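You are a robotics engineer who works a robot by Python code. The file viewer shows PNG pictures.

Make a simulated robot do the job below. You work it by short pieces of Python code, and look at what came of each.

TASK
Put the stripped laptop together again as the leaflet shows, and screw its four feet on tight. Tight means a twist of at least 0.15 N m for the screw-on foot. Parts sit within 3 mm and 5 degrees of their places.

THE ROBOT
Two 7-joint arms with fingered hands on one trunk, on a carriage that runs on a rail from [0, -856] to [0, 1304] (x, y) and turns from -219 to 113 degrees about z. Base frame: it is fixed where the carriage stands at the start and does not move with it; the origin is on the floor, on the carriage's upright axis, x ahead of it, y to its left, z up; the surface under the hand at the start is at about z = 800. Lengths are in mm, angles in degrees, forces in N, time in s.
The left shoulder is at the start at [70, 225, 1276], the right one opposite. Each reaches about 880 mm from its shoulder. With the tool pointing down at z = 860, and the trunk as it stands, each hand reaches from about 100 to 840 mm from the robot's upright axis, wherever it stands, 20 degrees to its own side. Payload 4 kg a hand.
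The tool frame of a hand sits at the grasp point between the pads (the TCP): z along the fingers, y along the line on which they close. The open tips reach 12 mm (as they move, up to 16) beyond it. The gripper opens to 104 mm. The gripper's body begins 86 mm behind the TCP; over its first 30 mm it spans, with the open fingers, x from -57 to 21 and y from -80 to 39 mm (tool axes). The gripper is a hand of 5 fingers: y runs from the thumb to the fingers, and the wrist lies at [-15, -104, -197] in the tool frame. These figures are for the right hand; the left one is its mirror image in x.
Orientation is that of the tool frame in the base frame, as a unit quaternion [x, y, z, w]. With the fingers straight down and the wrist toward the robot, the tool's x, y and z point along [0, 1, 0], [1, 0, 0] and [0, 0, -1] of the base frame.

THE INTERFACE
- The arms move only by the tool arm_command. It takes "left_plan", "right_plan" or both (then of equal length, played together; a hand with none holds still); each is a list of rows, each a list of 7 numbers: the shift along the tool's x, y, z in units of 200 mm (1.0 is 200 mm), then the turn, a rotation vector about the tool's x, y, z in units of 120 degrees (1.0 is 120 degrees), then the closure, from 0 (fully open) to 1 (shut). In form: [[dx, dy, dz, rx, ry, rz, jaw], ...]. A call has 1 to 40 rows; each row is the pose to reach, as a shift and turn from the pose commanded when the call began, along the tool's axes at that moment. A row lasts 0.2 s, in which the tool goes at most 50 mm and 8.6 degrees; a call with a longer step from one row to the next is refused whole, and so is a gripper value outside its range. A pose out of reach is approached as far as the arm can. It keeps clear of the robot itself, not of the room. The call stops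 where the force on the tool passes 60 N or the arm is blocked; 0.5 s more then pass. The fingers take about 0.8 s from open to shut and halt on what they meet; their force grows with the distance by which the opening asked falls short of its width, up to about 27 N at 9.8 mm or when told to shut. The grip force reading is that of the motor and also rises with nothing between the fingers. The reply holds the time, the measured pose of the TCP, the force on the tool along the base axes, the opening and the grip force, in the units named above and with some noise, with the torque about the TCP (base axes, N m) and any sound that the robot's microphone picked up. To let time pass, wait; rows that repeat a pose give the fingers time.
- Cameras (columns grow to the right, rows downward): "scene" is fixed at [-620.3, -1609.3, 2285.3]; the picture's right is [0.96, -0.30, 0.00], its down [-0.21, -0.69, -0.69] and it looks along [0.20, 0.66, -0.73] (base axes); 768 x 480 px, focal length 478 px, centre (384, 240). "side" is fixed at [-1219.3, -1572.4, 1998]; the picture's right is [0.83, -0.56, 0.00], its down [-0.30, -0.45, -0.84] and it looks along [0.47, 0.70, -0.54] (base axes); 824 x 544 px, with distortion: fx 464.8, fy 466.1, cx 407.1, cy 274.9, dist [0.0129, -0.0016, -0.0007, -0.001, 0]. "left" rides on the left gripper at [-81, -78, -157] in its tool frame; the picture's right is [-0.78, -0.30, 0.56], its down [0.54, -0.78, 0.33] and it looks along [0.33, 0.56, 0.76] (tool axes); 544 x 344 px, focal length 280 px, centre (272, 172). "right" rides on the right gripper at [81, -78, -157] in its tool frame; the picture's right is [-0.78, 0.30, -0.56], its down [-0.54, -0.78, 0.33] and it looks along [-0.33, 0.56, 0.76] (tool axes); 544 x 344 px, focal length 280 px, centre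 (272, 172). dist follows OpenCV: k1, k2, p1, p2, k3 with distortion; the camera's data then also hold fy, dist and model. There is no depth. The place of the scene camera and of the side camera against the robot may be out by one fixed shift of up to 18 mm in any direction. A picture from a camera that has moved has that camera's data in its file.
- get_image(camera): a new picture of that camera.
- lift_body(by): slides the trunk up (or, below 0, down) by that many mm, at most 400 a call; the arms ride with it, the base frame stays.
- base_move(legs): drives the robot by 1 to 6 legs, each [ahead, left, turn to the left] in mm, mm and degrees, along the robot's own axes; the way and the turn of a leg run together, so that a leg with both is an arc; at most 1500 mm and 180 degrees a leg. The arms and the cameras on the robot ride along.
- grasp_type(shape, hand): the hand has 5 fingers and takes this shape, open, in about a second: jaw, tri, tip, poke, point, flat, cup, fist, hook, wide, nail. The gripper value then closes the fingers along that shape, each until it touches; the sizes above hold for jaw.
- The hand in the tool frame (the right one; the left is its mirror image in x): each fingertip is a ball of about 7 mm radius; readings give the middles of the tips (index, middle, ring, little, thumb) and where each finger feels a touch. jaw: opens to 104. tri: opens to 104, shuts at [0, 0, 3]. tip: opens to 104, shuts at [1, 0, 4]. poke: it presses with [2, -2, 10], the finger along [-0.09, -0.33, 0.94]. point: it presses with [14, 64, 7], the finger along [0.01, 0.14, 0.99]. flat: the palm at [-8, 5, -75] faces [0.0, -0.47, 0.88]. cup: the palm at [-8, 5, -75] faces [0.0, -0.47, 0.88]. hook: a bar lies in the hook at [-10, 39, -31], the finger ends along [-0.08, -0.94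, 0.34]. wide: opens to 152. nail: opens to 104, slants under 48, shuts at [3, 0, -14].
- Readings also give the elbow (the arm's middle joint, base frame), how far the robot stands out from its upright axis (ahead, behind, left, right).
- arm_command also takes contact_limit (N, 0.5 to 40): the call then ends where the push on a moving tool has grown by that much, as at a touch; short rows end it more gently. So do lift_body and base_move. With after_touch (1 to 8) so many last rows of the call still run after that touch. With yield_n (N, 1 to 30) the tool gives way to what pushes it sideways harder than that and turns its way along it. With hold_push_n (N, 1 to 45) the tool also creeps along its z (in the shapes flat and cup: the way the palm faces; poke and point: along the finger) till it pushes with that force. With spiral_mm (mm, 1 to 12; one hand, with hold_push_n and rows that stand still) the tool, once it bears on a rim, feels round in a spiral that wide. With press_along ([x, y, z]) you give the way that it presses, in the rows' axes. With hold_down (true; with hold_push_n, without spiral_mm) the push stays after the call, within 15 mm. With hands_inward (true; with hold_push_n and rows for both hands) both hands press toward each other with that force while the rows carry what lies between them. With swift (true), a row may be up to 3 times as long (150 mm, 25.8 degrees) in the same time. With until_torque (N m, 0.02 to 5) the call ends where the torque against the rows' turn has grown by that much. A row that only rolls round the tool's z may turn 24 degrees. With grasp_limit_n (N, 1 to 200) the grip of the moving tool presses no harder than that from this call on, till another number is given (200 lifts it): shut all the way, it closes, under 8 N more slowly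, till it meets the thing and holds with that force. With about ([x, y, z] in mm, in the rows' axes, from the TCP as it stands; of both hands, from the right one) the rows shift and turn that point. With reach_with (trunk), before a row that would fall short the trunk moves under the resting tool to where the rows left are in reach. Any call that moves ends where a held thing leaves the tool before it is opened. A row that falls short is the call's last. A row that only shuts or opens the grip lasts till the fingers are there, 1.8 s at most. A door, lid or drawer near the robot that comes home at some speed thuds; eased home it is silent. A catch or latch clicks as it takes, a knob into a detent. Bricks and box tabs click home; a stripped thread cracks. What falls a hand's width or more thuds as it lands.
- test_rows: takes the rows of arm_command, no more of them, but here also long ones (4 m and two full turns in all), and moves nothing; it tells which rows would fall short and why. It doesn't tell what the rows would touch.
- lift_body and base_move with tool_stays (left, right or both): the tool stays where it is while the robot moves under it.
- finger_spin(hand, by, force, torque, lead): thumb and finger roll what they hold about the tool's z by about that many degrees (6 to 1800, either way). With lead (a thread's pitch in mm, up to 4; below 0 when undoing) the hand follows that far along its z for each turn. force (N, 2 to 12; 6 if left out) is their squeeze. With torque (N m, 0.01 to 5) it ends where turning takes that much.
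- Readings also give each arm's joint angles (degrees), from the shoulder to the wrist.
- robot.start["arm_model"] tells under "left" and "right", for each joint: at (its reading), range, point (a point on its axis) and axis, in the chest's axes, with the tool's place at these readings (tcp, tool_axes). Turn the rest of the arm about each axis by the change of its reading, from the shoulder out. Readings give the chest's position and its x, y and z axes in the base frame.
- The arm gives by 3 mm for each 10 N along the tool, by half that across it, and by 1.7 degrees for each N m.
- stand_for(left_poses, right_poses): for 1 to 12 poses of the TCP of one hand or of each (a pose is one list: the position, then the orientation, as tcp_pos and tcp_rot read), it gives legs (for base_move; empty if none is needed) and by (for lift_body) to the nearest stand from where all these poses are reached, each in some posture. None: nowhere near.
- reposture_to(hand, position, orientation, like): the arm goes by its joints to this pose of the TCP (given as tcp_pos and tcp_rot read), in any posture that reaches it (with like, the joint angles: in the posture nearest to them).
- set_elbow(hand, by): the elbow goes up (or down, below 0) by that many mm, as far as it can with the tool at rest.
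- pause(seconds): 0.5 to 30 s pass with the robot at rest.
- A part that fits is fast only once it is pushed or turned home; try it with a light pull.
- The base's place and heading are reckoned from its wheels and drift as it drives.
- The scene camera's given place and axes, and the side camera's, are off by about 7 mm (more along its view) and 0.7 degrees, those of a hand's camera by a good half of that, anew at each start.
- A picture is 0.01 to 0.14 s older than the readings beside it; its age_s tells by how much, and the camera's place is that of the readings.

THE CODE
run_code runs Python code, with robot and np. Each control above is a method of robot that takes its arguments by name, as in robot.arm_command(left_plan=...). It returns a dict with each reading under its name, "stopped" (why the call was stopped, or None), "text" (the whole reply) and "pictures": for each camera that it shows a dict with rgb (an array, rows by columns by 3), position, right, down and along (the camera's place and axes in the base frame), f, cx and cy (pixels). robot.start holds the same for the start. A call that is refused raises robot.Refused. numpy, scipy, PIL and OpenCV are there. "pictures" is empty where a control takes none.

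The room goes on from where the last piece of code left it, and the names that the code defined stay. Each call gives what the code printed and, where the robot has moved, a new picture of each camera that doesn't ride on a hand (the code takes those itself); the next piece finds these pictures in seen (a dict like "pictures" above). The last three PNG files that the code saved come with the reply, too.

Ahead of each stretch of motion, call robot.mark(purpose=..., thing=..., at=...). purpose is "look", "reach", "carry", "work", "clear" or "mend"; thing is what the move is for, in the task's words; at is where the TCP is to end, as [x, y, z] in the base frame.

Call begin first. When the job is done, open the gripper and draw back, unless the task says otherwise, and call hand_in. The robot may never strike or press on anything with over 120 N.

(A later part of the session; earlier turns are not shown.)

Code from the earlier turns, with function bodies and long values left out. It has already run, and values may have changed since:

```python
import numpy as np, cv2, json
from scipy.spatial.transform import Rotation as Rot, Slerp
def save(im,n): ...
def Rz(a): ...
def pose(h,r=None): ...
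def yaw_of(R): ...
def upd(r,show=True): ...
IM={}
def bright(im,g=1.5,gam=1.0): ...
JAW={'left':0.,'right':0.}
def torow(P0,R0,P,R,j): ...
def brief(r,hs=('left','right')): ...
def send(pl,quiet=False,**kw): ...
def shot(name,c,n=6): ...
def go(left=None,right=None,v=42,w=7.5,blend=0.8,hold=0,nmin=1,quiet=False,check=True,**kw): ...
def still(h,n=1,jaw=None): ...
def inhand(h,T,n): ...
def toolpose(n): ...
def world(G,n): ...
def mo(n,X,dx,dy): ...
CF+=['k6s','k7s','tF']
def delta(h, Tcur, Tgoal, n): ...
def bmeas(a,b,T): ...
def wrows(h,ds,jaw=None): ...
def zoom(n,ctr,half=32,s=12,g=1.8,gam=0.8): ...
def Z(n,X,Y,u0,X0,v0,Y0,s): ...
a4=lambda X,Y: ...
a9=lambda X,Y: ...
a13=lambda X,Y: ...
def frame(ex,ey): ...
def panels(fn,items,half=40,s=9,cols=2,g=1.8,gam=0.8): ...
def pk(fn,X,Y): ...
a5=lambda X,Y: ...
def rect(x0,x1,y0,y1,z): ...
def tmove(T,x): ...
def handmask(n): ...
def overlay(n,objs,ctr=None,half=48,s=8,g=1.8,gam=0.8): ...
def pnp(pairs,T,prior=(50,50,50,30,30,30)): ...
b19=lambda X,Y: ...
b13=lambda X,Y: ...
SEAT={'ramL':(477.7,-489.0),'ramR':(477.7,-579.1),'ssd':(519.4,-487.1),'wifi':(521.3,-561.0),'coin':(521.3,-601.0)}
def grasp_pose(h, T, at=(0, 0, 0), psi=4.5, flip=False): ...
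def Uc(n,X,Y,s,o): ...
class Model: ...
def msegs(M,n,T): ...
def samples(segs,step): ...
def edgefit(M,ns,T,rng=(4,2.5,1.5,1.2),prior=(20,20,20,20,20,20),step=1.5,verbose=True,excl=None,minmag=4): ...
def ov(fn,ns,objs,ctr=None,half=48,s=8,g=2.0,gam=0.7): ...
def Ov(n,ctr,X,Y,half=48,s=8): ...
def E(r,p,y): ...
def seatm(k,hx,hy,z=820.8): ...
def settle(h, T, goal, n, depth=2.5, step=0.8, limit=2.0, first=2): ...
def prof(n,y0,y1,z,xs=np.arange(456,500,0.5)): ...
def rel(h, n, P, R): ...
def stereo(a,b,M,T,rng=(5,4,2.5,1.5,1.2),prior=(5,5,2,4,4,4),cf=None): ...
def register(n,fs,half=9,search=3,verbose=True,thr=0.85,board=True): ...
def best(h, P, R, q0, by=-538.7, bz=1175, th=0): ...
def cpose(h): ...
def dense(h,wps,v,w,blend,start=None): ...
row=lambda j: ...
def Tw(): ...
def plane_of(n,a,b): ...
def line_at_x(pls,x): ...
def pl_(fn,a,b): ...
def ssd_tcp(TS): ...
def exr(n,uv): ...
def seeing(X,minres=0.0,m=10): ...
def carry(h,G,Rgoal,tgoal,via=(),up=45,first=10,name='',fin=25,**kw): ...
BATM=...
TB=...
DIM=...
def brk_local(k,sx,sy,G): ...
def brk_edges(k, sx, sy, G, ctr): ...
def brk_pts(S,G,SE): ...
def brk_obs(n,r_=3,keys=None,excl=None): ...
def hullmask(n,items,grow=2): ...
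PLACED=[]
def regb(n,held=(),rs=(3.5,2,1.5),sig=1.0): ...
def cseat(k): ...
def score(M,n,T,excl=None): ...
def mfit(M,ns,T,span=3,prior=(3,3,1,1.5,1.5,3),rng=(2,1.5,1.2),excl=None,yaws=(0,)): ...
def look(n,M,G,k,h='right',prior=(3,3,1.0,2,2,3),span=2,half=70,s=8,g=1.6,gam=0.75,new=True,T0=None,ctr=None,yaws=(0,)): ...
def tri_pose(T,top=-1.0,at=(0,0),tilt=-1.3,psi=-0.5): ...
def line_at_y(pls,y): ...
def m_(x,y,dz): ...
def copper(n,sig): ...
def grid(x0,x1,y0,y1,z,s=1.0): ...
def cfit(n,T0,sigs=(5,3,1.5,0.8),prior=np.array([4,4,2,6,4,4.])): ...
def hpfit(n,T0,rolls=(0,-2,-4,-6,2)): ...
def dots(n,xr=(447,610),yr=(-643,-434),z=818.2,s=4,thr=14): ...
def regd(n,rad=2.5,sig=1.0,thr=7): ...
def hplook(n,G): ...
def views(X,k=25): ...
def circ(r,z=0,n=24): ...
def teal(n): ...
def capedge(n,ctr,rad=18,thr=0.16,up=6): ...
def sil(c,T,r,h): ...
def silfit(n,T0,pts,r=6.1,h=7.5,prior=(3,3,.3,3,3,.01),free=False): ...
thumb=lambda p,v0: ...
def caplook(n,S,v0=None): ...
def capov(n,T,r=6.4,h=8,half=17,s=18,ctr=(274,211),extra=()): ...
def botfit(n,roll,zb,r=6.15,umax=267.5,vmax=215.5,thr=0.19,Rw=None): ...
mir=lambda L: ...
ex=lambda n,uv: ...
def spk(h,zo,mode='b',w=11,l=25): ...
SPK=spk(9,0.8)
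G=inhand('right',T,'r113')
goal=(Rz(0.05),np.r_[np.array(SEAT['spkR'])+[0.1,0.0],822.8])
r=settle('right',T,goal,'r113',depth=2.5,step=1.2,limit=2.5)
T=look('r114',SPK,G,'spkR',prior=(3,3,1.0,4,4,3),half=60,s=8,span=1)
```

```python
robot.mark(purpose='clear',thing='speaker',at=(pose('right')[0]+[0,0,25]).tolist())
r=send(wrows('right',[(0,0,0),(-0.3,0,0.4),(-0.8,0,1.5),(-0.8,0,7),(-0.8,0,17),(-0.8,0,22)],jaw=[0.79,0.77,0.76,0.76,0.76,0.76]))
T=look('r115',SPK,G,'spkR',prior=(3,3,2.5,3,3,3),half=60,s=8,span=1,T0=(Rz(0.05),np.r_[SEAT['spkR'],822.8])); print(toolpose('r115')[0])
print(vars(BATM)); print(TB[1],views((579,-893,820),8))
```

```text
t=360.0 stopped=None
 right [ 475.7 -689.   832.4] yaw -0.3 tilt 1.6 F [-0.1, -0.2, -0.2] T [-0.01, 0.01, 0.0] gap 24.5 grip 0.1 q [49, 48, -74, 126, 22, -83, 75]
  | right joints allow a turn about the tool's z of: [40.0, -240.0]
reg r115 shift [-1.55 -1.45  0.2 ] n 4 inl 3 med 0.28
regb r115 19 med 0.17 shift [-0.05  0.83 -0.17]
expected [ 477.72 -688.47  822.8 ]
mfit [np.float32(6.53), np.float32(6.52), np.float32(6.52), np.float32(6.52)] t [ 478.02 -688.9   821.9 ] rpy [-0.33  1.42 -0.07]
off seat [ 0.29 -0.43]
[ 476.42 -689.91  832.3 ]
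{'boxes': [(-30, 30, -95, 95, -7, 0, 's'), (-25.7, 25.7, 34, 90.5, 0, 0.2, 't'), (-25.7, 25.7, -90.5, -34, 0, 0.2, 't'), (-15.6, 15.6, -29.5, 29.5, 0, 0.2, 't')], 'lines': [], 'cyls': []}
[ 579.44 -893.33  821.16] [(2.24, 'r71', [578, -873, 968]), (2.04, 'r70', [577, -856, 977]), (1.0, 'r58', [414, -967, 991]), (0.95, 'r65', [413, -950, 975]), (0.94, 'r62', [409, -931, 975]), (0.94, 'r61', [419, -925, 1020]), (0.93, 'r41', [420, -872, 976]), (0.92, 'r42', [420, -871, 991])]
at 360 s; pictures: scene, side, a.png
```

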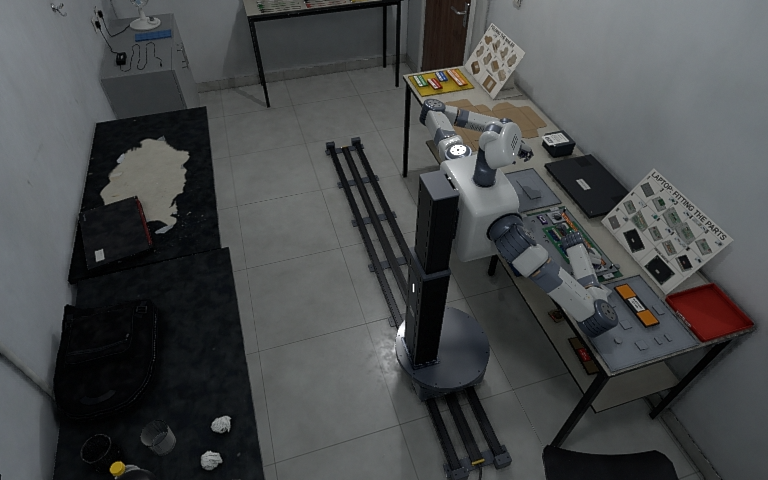

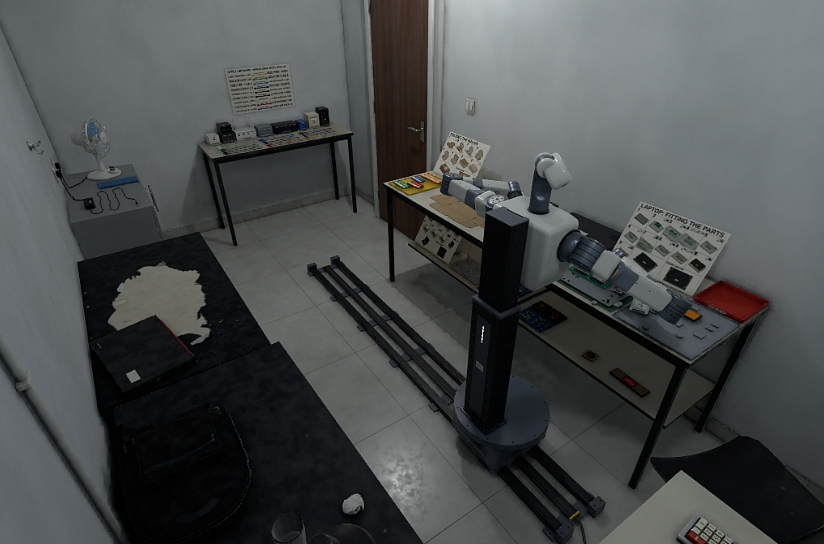

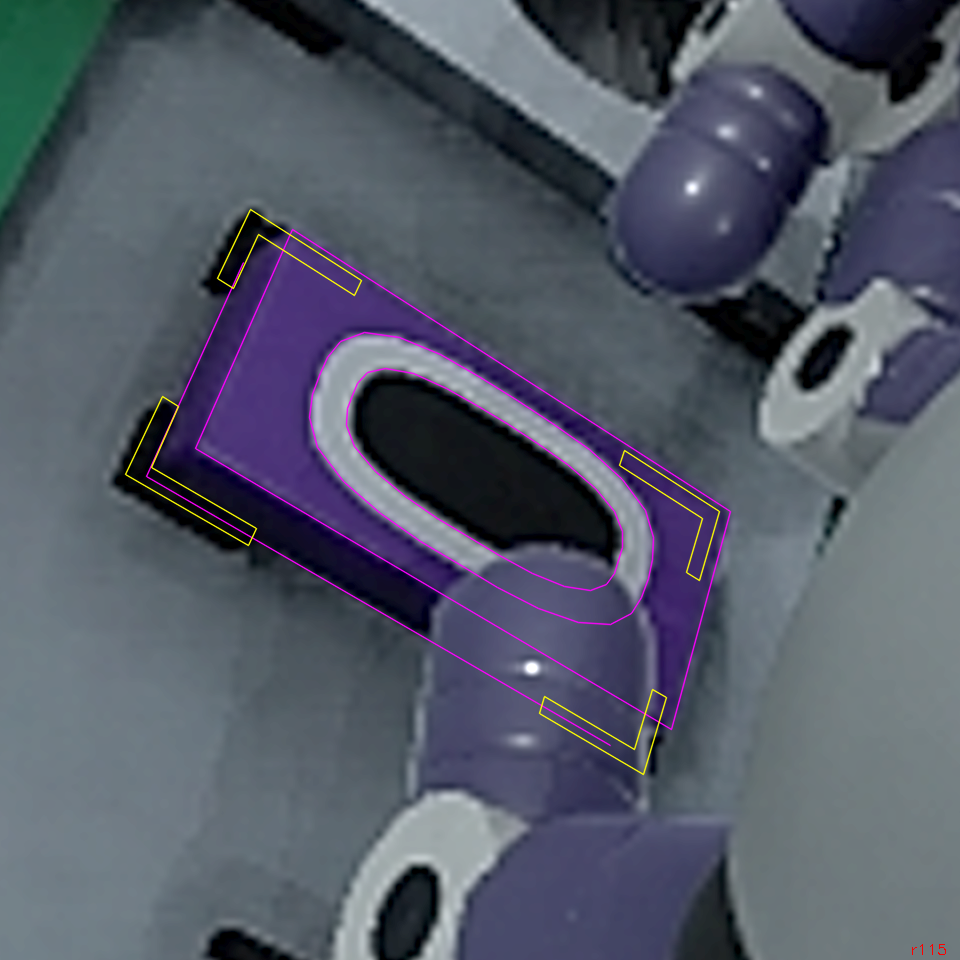

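```python
PLACED.append((SPK,(Rz(0.05),np.r_[SEAT['spkR'],822.8])))
Pg,Rg=tri_pose(TB,top=-1.2); print(Pg,yaw_of(Rg))
robot.mark(purpose='reach',thing='battery',at=Pg.tolist())
P0,R0=pose('right')
r=go(right=[(P0+[3,-8,22],R0,0.7,25),(np.array([545,-820,868.]),Rg,0.4),(Pg+[0,0,28],Rg,0.15)],quiet=True)
r=robot.grasp_type(shape='tri',hand='right'); upd(r,False); JAW['right']=0; brief(r,['right']); print(r['right_fingertips'])
shot('r116','right',6); print(toolpose('r116')[0])
T=mfit(BATM,['r116'],TB,span=3,prior=(3,3,2,2,2,2))
ov('a',['r116'],[(BATM,T)],half=170,s=3,g=1.3,ctr=(230,172))
```

```text
[ 579.95 -893.34  819.96] -0.6900014290497939
t=363.1 stopped=None
 right [ 581.5 -894.3  848.1] yaw -0.8 tilt 0.7 F [0.0, 0.8, -1.0] T [-0.01, -0.02, -0.01] gap 96.7 grip 0.0 q [54, 66, -67, 102, 48, -54, 45]
[[7.6, 58.4, 3.2], [-8.5, 53.5, 3.9], [-25.4, -6.3, -55.6], [-37.5, -8.6, -61.9], [-0.4, -60.1, 1.5]]
[ 579.81 -893.31  849.05]
mfit [np.float32(8.49), np.float32(8.49), np.float32(8.49), np.float32(7.92)] t [ 579.72 -892.65  821.19] rpy [0.53 1.86 0.59]
at 363 s; pictures: scene, side, a.png
```

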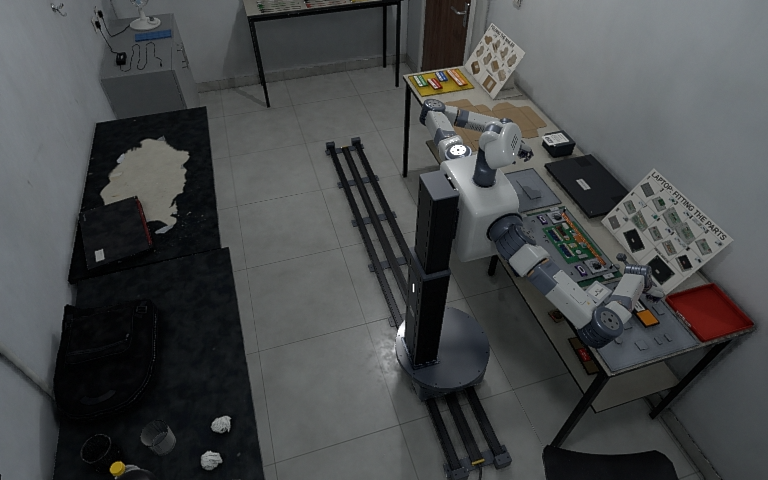

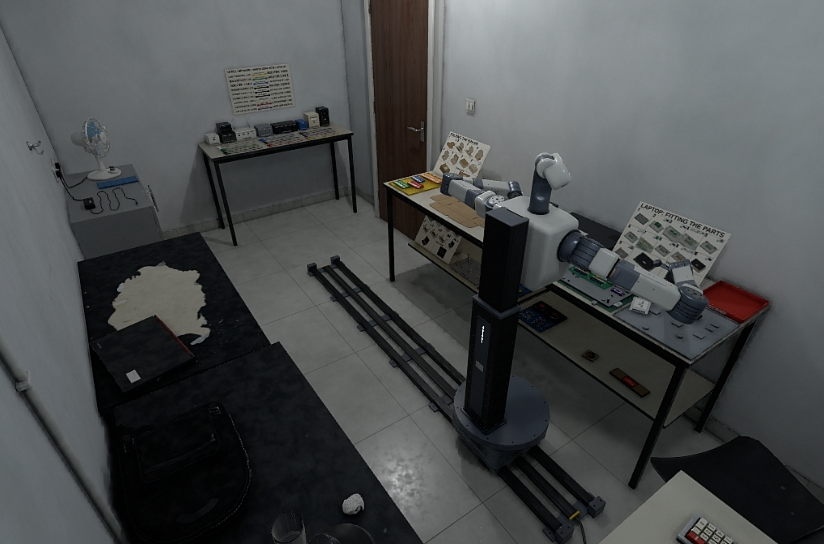

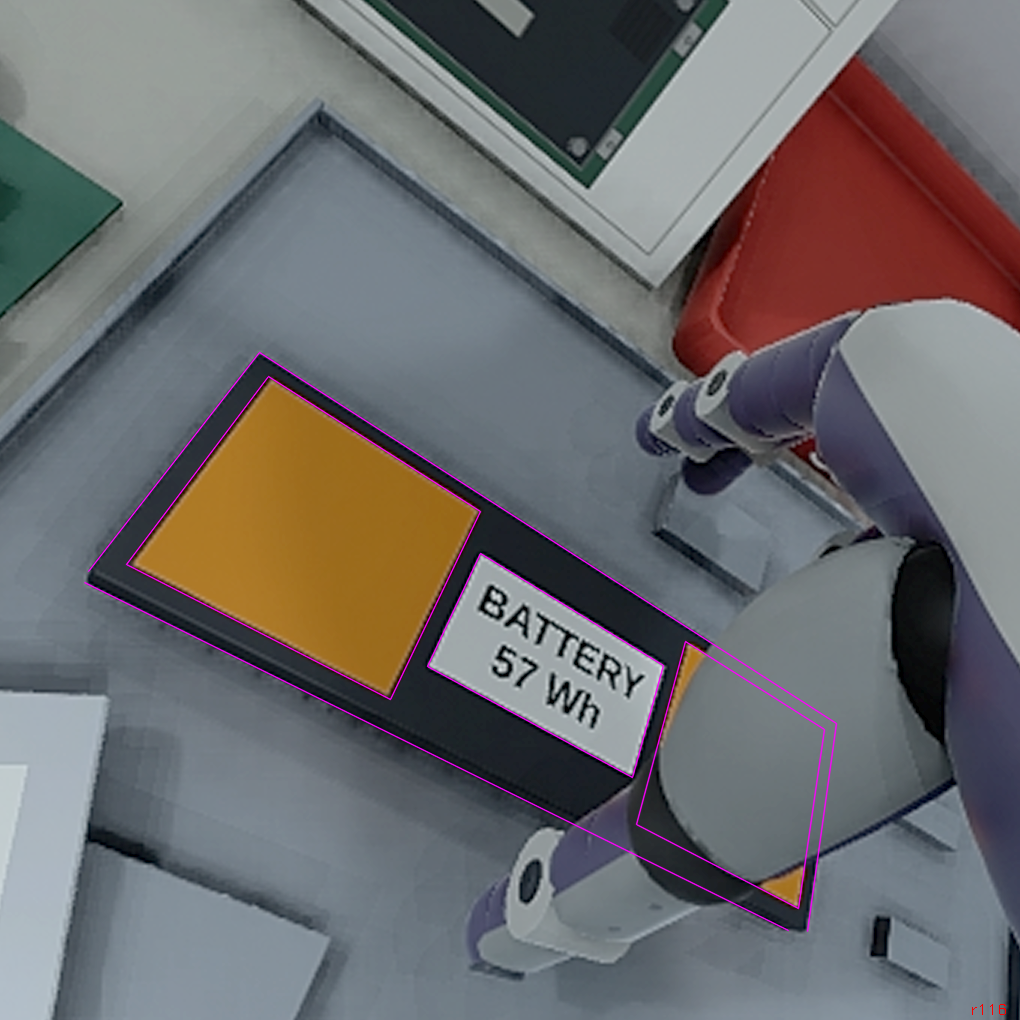

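```python
def batm(p):
    w,y0,y1,lw,ll,h,zs=p
    return Model(boxes=[(-30,30,-95,95,-h,0,'s'),(-w,w,y0,y1,0,zs,'t'),(-w,w,-y1,-y0,0,zs,'t'),(-lw,lw,-ll,ll,0,zs,'t')])
NS=['r116','r70','r71','r61','r45']
def tot(p):
    M=batm(p); s=0; Ts=[]
    for n in NS:
        T_=edgefit(M,[n],(np.eye(3),np.array([579.6,-893,820.8])),rng=(3,2,1.3),prior=(3,3,3,.3,.3,2),verbose=False); s+=score(M,n,T_); Ts.append(T_)
    return s,Ts
p=np.array([25.7,34,90.5,15.6,29.5,7,0.2]); b,_=tot(p)
for it in range(2):
    for k,st in enumerate([.3,.3,.3,.25,.25,.7,.3]):
        for sg in (1,-1):
            while True:
                q=p.copy(); q[k]+=sg*st/(1+it); s,_=tot(q)
                if s>b+1e-3: p,b=q,s
                else: break
print(p,b); s,Ts=tot(p)
for n,T_ in zip(NS,Ts): print(n,T_[1],Rot.from_matrix(T_[0]).as_euler('xyz',degrees=True))
BATM=batm(p); T=mfit(BATM,['r116'],Ts[0],span=1,prior=(3,3,2,2,2,2))
```

```text
[25.4  34.75 90.05 15.35 29.38  8.05  0.5 ] 42.771935
r116 [ 579.88 -892.83  820.54] [0.06 0.65 0.33]
r70 [ 580.82 -892.57  819.25] [-0.13 -0.11  0.38]
r71 [ 580.36 -894.01  821.92] [-0.1   0.08  0.35]
r61 [ 580.28 -892.7   820.26] [-0.24  0.44  0.13]
r45 [ 580.9  -893.73  819.52] [0.13 0.39 0.17]
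mfit [np.float32(9.36), np.float32(9.36), np.float32(9.36), np.float32(9.36)] t [ 579.79 -892.78  820.84] rpy [0.32 1.25 0.43]
at 363 s; pictures: none, as the robot has not moved
```

```python
TB=(Rz(0.33),np.array([579.9,-892.8,820.6]))
Pt,Rt=tri_pose(TB,top=-1.8); Pg,Rg=rel('right','r116',Pt,Rt); print(Pg)
robot.mark(purpose='reach',thing='battery',at=Pg.tolist())
r=go(right=[(Pg+[0,0,14],Rg,0.26,8)],hold=1,quiet=True); print(r['right_fingertips'],r['right_finger_gap'])
P0,R0=pose('right')
rows=[torow(P0,R0,Pg+[0,0,z],Rg,0.26) for z in (9.5,5,2,0,0)]
r=send({'right_plan':rows},contact_limit=2.5); print(r.get('right_touch'),r['right_fingertips'])
shot('r117','right',5); T=mfit(BATM,['r117'],TB,span=2,prior=(3,3,1,1,1,2)); G=inhand('right',T,'r117'); print(G[1])
ov('a',['r117'],[(BATM,T)],half=170,s=3,g=1.3,ctr=(230,172))
```

```text
[ 582.13 -893.79  817.86]
[[8.0, 44.1, 3.6], [-9.7, 43.7, 3.8], [-25.4, -6.3, -55.6], [-35.9, -8.1, -61.7], [0.1, -46.2, 3.0]] 76.6
t=365.9 stopped=None
 right [ 581.4 -893.9  816.8] yaw -0.6 tilt 1.6 F [-0.7, 0.3, 0.3] T [0.0, -0.01, -0.02] gap 76.7 grip 0.0 q [50, 65, -67, 100, 44, -49, 46]
  | right joints allow a turn about the tool's z of: [150.0, -180.0]
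None [[9.3, 45.3, 5.0], [-8.6, 45.4, 4.3], [-25.5, -6.8, -55.2], [-36.0, -8.6, -60.6], [-0.1, -46.7, 2.8]]
mfit [np.float32(8.81), np.float32(8.81), np.float32(8.81), np.float32(8.81)] t [ 579.88 -893.98  821.53] rpy [0.23 1.17 0.36]
[ 0.82 -1.56 -2.21]
at 366 s; pictures: scene, side, a.png
```

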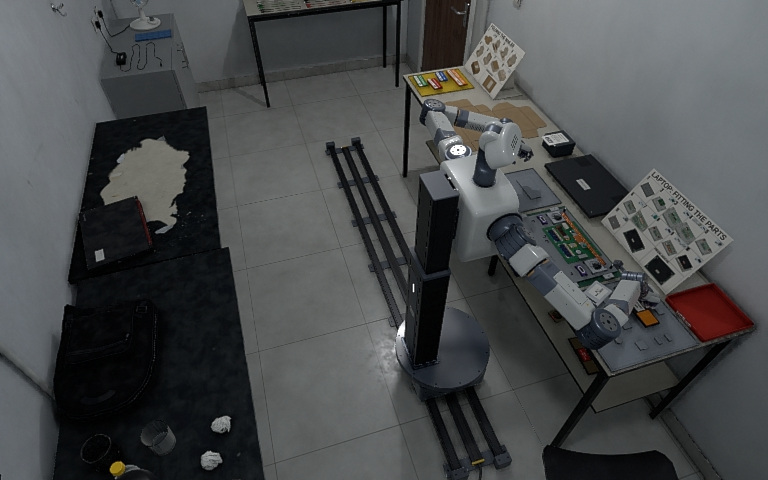

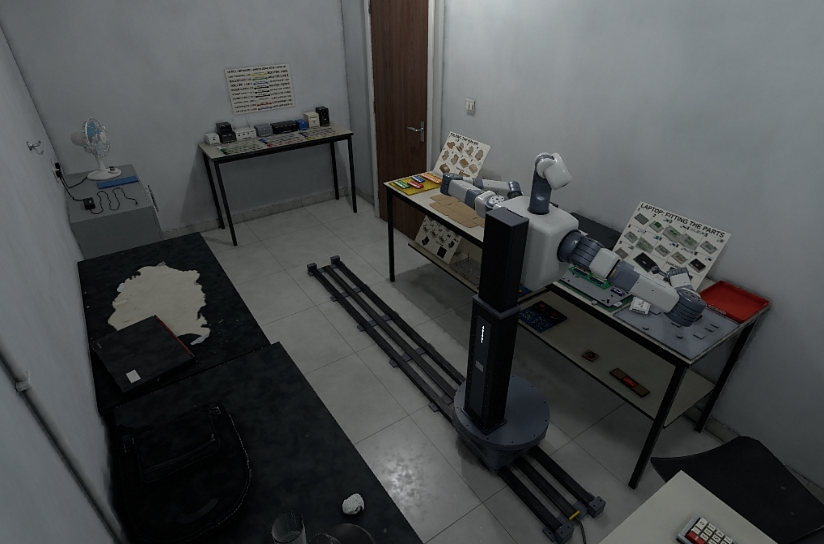

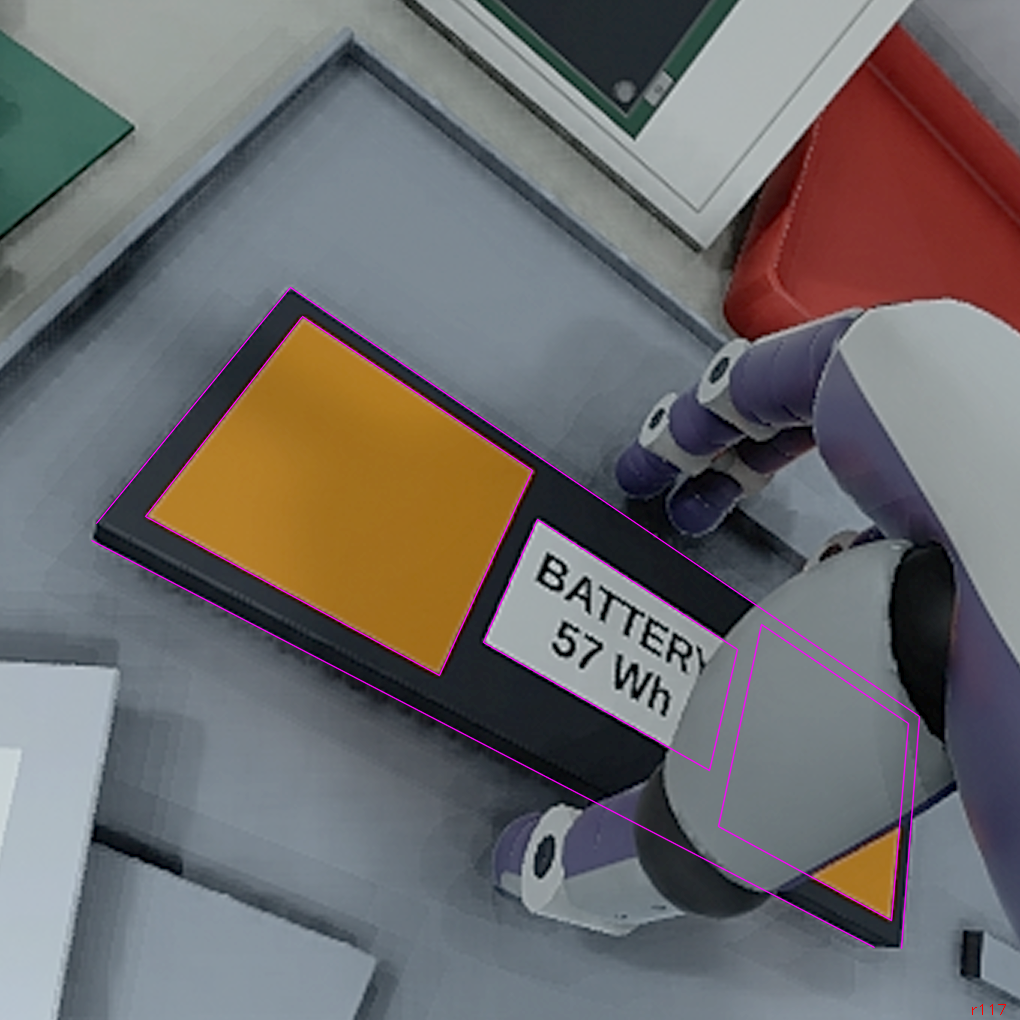

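```python
r=send(wrows('right',[(-0.9,0.7,0.7)]*3,jaw=[0.36,1.0,1.0]),grasp_limit_n=12); print(r.get('right_touch'),r['right_fingertips'])
if r['right_grasp_force']<8: r=send(still('right',2)); print(r.get('right_touch'))
robot.mark(purpose='carry',thing='battery',at=[404.5,-598.5,826])
r=send(wrows('right',[(0,0,z) for z in (4,10,10,10)])); print(r.get('right_touch'),r['right_fingertips'])
shot('r118','right',5); T=mfit(BATM,['r118'],world(G,'r118'),span=2,prior=(3,3,2,4,4,3),yaws=(-1,0,1)); G=inhand('right',T,'r118'); print(G[1])
ov('a',['r118'],[(BATM,T)],half=170,s=3,g=1.3,ctr=(230,172))
```

```text
t=367.8 stopped=None
 right [ 581.3 -895.7  818.7] yaw -0.5 tilt 1.6 F [0.6, 0.0, 0.1] T [-0.03, 0.01, -0.01] gap 54.6 grip 11.9 q [50, 65, -67, 100, 44, -49, 47]
  | left_mean force: [0.0, 0.06, -0.08]
  | right_mean force: [0.0, -0.32, -0.42]
  | right_touch: [[7.4, 28.6, 3.5], [-9.7, 28.5, 2.7], -, -, [0.8, -30.9, 3.1]]
  | right joints allow a turn about the tool's z of: [150.0, -180.0]
[[7.4, 28.6, 3.5], [-9.7, 28.5, 2.7], None, None, [0.8, -30.9, 3.1]] [[7.9, 33.3, 4.4], [-10.2, 33.5, 4.2], [-24.2, -6.9, -60.9], [-35.8, -6.6, -67.1], [0.5, -36.4, 3.5]]
t=368.7 stopped=None
 right [ 582.2 -893.6  827.3] yaw -0.5 tilt 1.6 F [-0.3, 0.2, -3.0] T [0.01, -0.01, 0.02] gap 54.5 grip 12.4 q [51, 66, -67, 101, 45, -50, 46]
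  | left_mean force: [0.05, 0.0, -0.01]
  | right_mean force: [0.3, -0.18, -2.06]
  | right_touch: [[8.7, 28.8, 3.4], [-8.5, 28.9, 3.2], -, -, [-0.2, -31.1, 2.7]]
  | right joints allow a turn about the tool's z of: [150.0, -180.0]
[[8.7, 28.8, 3.4], [-8.5, 28.9, 3.2], None, None, [-0.2, -31.1, 2.7]] [[7.9, 33.3, 4.4], [-10.2, 33.5, 4.2], [-24.9, -5.9, -65.4], [-36.9, -5.5, -70.9], [0.5, -36.4, 3.5]]
mfit [np.float32(8.82), np.float32(8.82), np.float32(8.82), np.float32(8.82)] t [ 581.25 -894.6   830.96] rpy [-0.11  0.65  0.15]
[ 0.61 -0.56 -2.11]
at 369 s; pictures: scene, side, a.png
```

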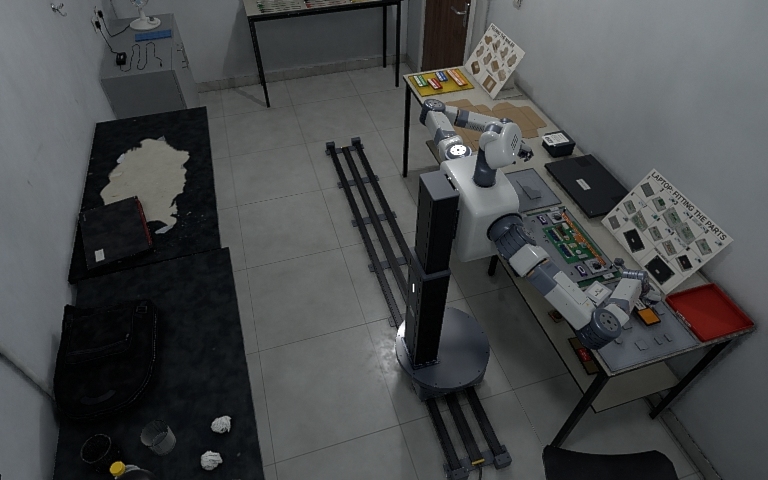

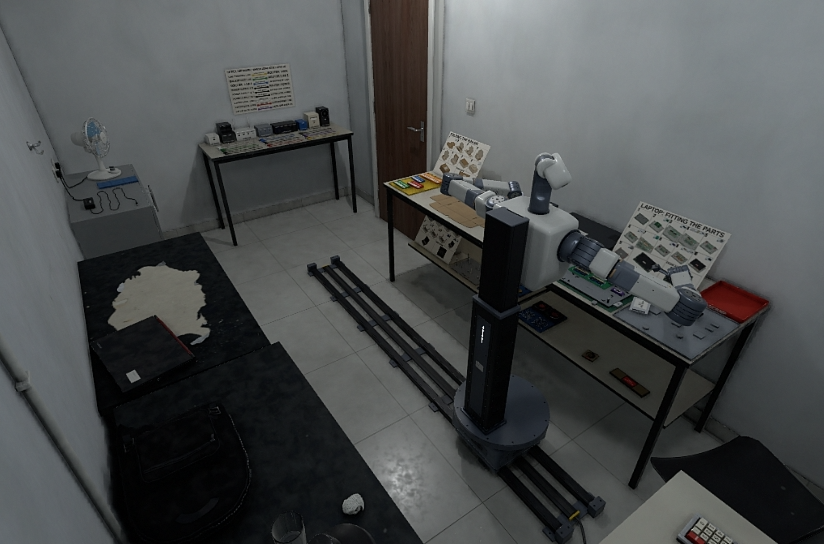

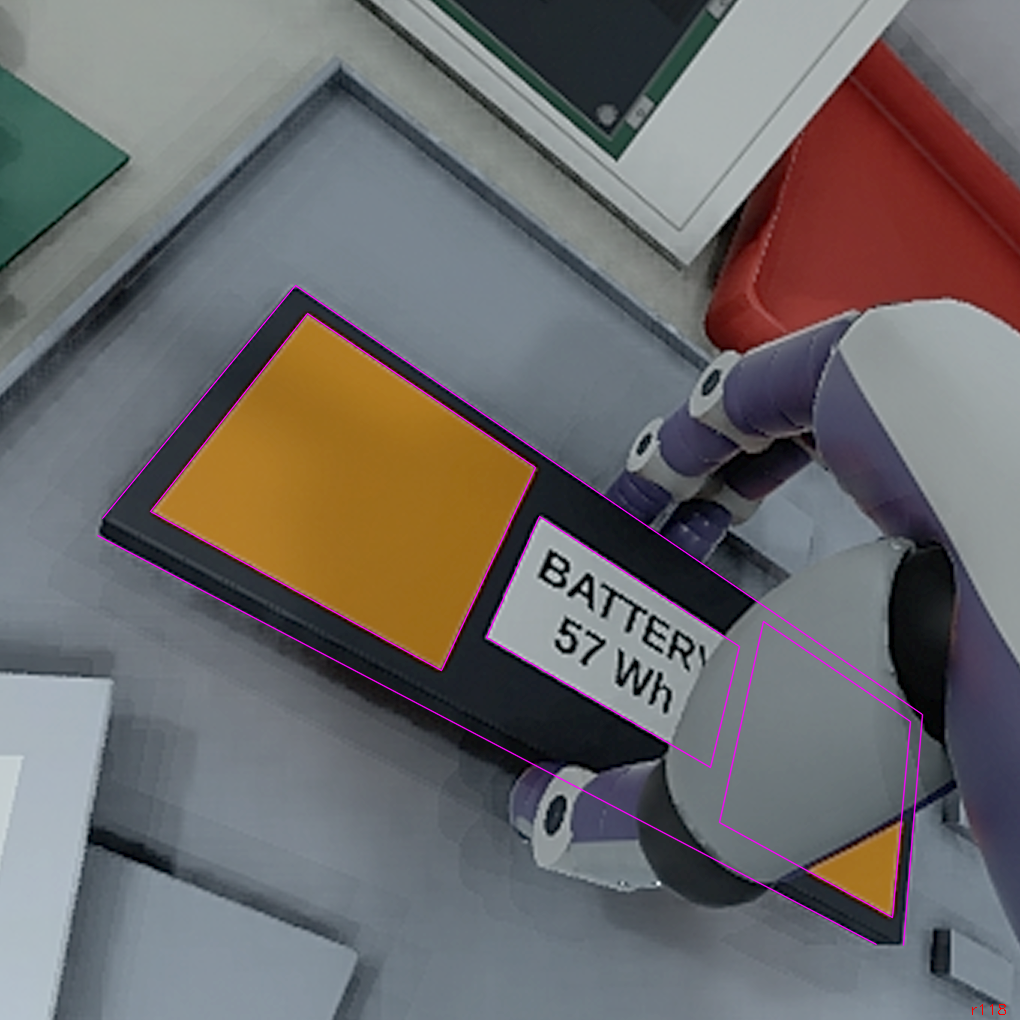

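```python
r=carry('right',G,Rz(0.05),np.r_[SEAT['batt'],833.0],via=[(500,-740,880),(425,-625,875)],up=35,first=8,name='battery',fin=28,v=38)
print(r.get('right_touch'))
shot('r119','right',6)
try: regd('r119')
except Exception as e: print('regd',e); register('r119',CF,thr=0.8)
regb('r119',[(BATM,world(G,'r119'))])
T=mfit(BATM,['r119'],world(G,'r119'),span=2,prior=(3,3,1.5,3,3,3),yaws=(-1,0,1)); print('off',T[1][:2]-SEAT['batt'],inhand('right',T,'r119')[1])
save(overlay('r119',[(msegs(BATM,'r119',T),T),(msegs(cseat('batt')[0],'r119',cseat('batt')[1]),cseat('batt')[1])],(200,172),172,3,1.3,0.8),'a.png')
```

```text
t=372.1 stopped=None
 right [ 403.6 -599.3  830.5] yaw -0.6 tilt 1.7 F [-0.6, 0.1, -2.7] T [0.0, -0.01, 0.0] gap 53.6 grip 11.0 q [48, 32, -82, 132, 13, -101, 86]
  | right_touch: [[8.2, 29.0, 3.2], [-9.3, 29.1, 3.5], -, -, [0.1, -31.1, 2.0]]
  | right joints allow a turn about the tool's z of: [20.0, -270.0]
[[8.2, 29.0, 3.2], [-9.3, 29.1, 3.5], None, None, [0.1, -31.1, 2.0]]
regd r119 23 of 45 med 0.18 shift [-0.93 -1.79 -0.73] x span 456.0 543.0 y -591.0 -484.0
regb r119 25 med 0.12 shift [ 0.11  0.79 -0.33]
mfit [np.float32(7.37), np.float32(7.37), np.float32(7.37), np.float32(7.37)] t [ 402.43 -598.94  833.5 ] rpy [1.24 0.35 0.19]
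off [-2.09 -0.44] [ 0.12 -0.51 -1.6 ]
at 372 s; pictures: scene, side, a.png
```

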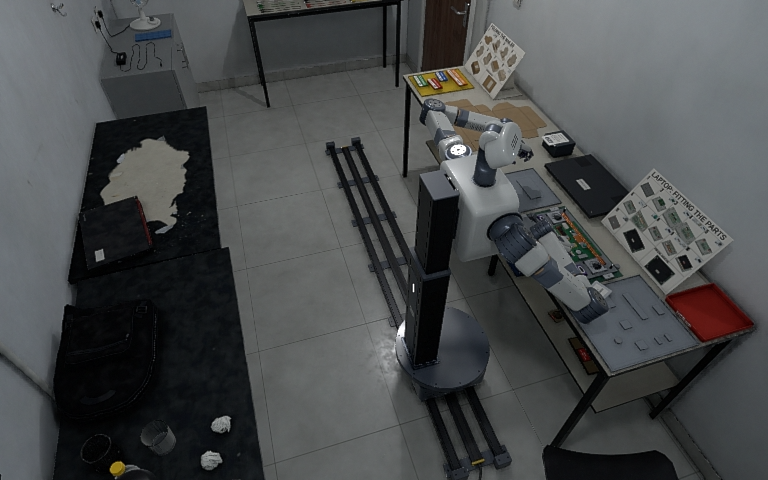

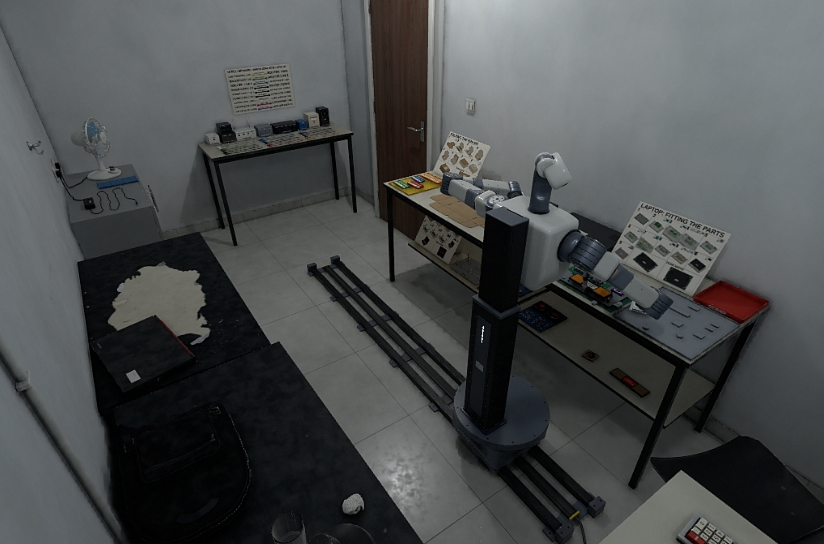

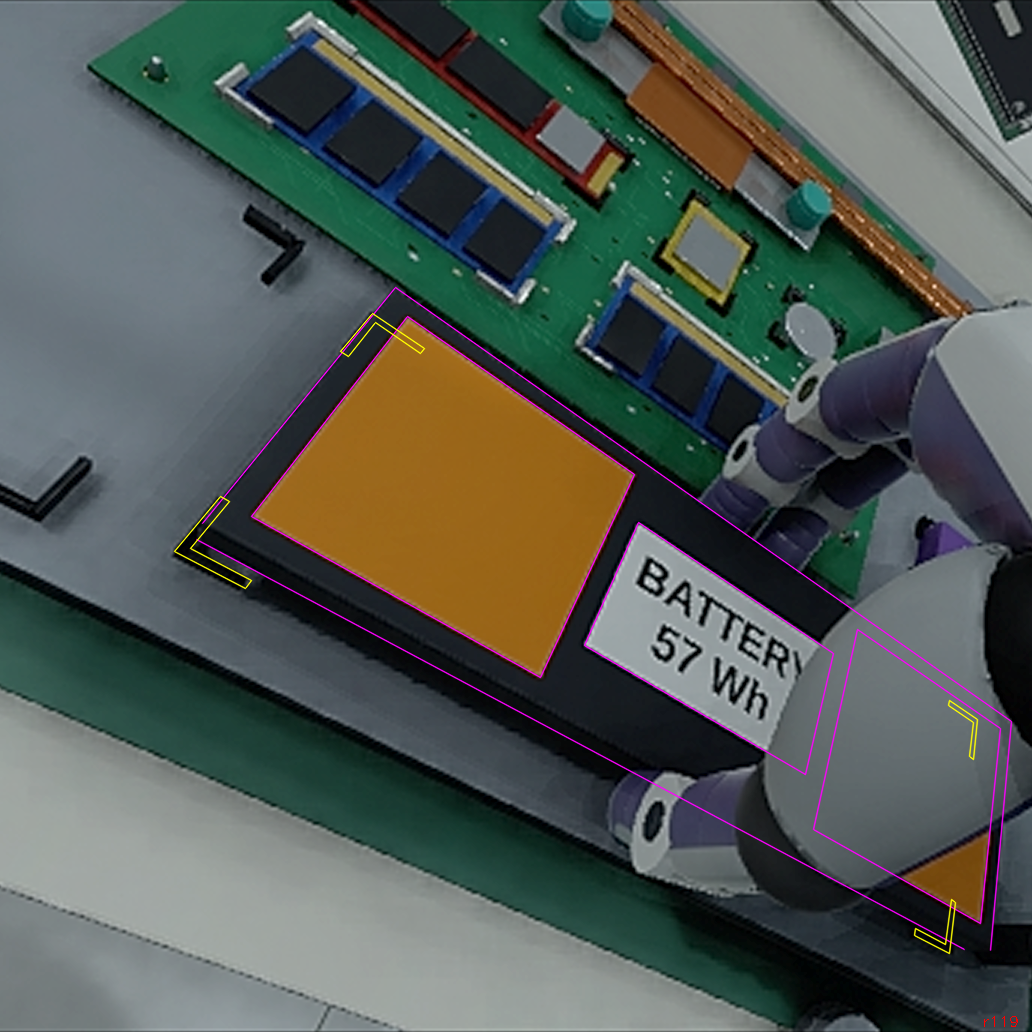

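```python
G=inhand('right',T,'r119')
Pn,Rn=delta('right',T,(Rz(0.05),np.r_[SEAT['batt'],828.6]),'r119'); P0,R0=pose('right')
robot.mark(purpose='carry',thing='battery',at=Pn.tolist())
rows=[torow(P0,R0,Pn+[0,0,z],Rn,1.0) for z in (3,1,0,0)]
r=send({'right_plan':rows},contact_limit=3); print(r.get('right_touch'))
def batlook(n,G,M=None,k='batt',T0=None,prior=(3,3,1.5,3,3,3)):
    M=M or BATM; shot(n,'right',6); regd(n); f=(lambda:world(G,n)) if T0 is None else (lambda:T0)
    regb(n,[(M,f())]); T=mfit(M,[n],f(),span=1,prior=prior); print('off',T[1][:2]-SEAT[k],inhand('right',T,n)[1])
    hx,hy=DIM[k][:2]
    for sx,sy in ((-1,1),(-1,-1),(1,1),(1,-1)): print('  corner',sx,sy,(T[0]@[sx*hx,sy*hy,-8]+T[1]-np.r_[Rz(0.05)[:2,:2]@[sx*hx,sy*hy]+SEAT[k],813.8]).round(2))
    Sm,St=cseat(k); ob=[(msegs(M,n,T),T),(msegs(Sm,n,St),St)]
    save(np.hstack([overlay(n,ob,np.r_[np.array(SEAT[k])+[sx*hx,sy*hy],818],22,12,2.2,0.7) for sx,sy in ((-1,1),(-1,-1),(1,1))]),'a.png'); return T
T=batlook('r120',G)
```

```text
t=373.1 stopped=None
 right [ 406.3 -597.6  826.3] yaw -0.6 tilt 2.6 F [0.2, -0.1, -2.4] T [0.0, 0.0, 0.01] gap 53.6 grip 11.8 q [48, 32, -83, 130, 12, -101, 86]
  | right_touch: [[8.2, 29.5, 3.9], [-9.8, 28.7, 3.5], -, -, [-0.1, -31.5, 3.1]]
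  | right joints allow a turn about the tool's z of: [20.0, -270.0]
[[8.2, 29.5, 3.9], [-9.8, 28.7, 3.5], None, None, [-0.1, -31.5, 3.1]]
regd r120 23 of 48 med 0.16 shift [ 0.44 -0.8   0.36] x span 456.0 543.0 y -591.0 -484.0
regb r120 26 med 0.11 shift [ 0.13  0.75 -0.18]
mfit [np.float32(7.18), np.float32(7.18), np.float32(7.18), np.float32(7.18)] t [ 404.38 -597.81  829.14] rpy [ 0.11 -0.07  0.3 ]
off [-0.14  0.69] [ 0.14 -0.57 -1.68]
  corner -1 1 [-0.55  0.57  7.48]
  corner -1 -1 [0.29 0.58 7.11]
  corner 1 1 [-0.55  0.84  7.56]
  corner 1 -1 [0.29 0.84 7.19]
at 373 s; pictures: scene, side, a.png
```

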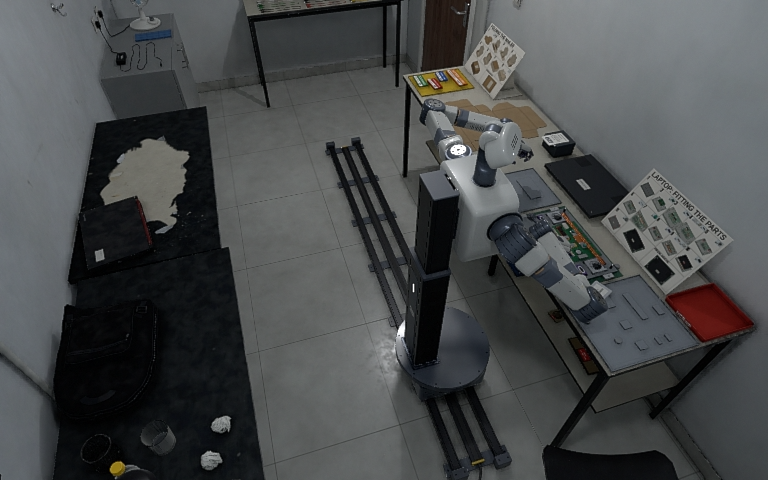

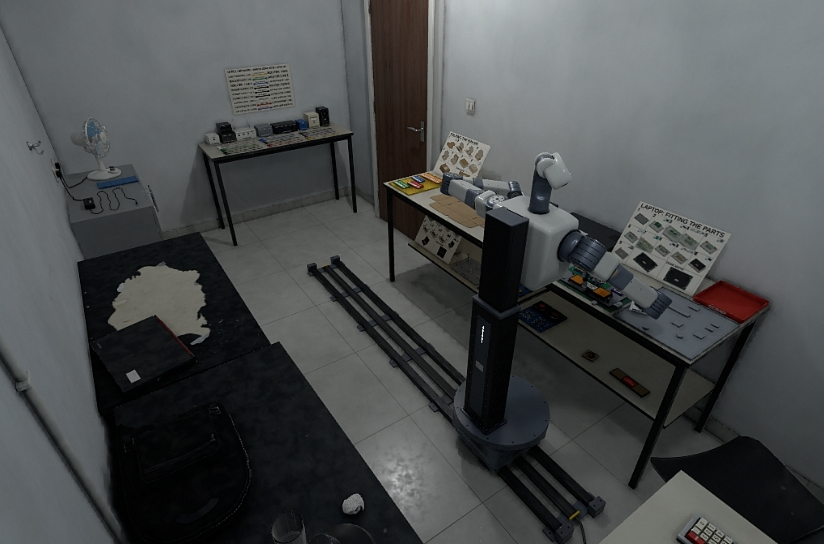

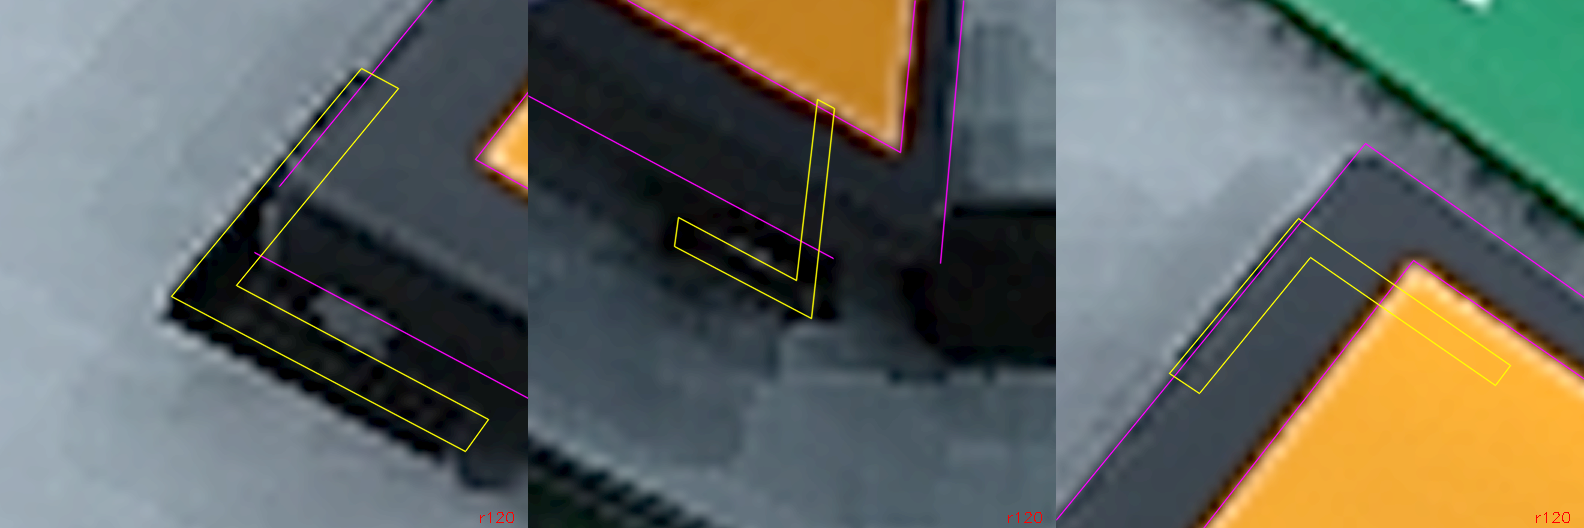

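```python
G=inhand('right',T,'r120')
Pn,Rn=delta('right',T,(Rz(0.05),np.r_[np.array(SEAT['batt'])+[0,0.05],T[1][2]]),'r120'); P0,R0=pose('right')
rows=[torow(P0,R0,Pn-[0,0,z],Rn,1.0) for z in (0.3,1.0,1.7,2.4,3.1,3.8)]
r=send({'right_plan':rows},contact_limit=2); print(r.get('right_touch'))
T=batlook('r121',G)
```

```text
t=374.0 stopped=stopped in row 2 (right hand): the force on the tool changed by as much as was asked; the commanded pose now lies on the row's line, as far along as the tool got
 right [ 405.  -599.8  827.3] yaw -0.6 tilt 2.6 F [0.3, 0.4, -2.7] T [0.03, -0.01, 0.01] gap 53.6 grip 12.0 q [48, 32, -83, 130, 12, -101, 86]
  | right_touch: [[7.7, 29.1, 4.6], [-9.2, 28.8, 4.0], -, -, [0.2, -30.9, 3.4]]
  | right joints allow a turn about the tool's z of: [20.0, -270.0]
  | stopped in row 2 (right hand): the force on the tool changed by as much as was asked; the commanded pose now lies on the row's line, as far along as the tool got
[[7.7, 29.1, 4.6], [-9.2, 28.8, 4.0], None, None, [0.2, -30.9, 3.4]]
regd r121 22 of 48 med 0.18 shift [ 0.16 -1.   -0.06] x span 456.0 543.0 y -591.0 -484.0
regb r121 29 med 0.14 shift [ 0.04  0.55 -0.16]
mfit [np.float32(7.09), np.float32(7.09), np.float32(7.09), np.float32(7.09)] t [ 404.21 -598.79  829.22] rpy [0.16 0.1  0.2 ]
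off [-0.31 -0.29] [ 0.17 -0.58 -1.71]
  corner -1 1 [-0.57 -0.35  7.74]
  corner -1 -1 [-0.09 -0.35  7.22]
  corner 1 1 [-0.57 -0.19  7.63]
  corner 1 -1 [-0.09 -0.19  7.11]
at 374 s; pictures: scene, side, a.png
```

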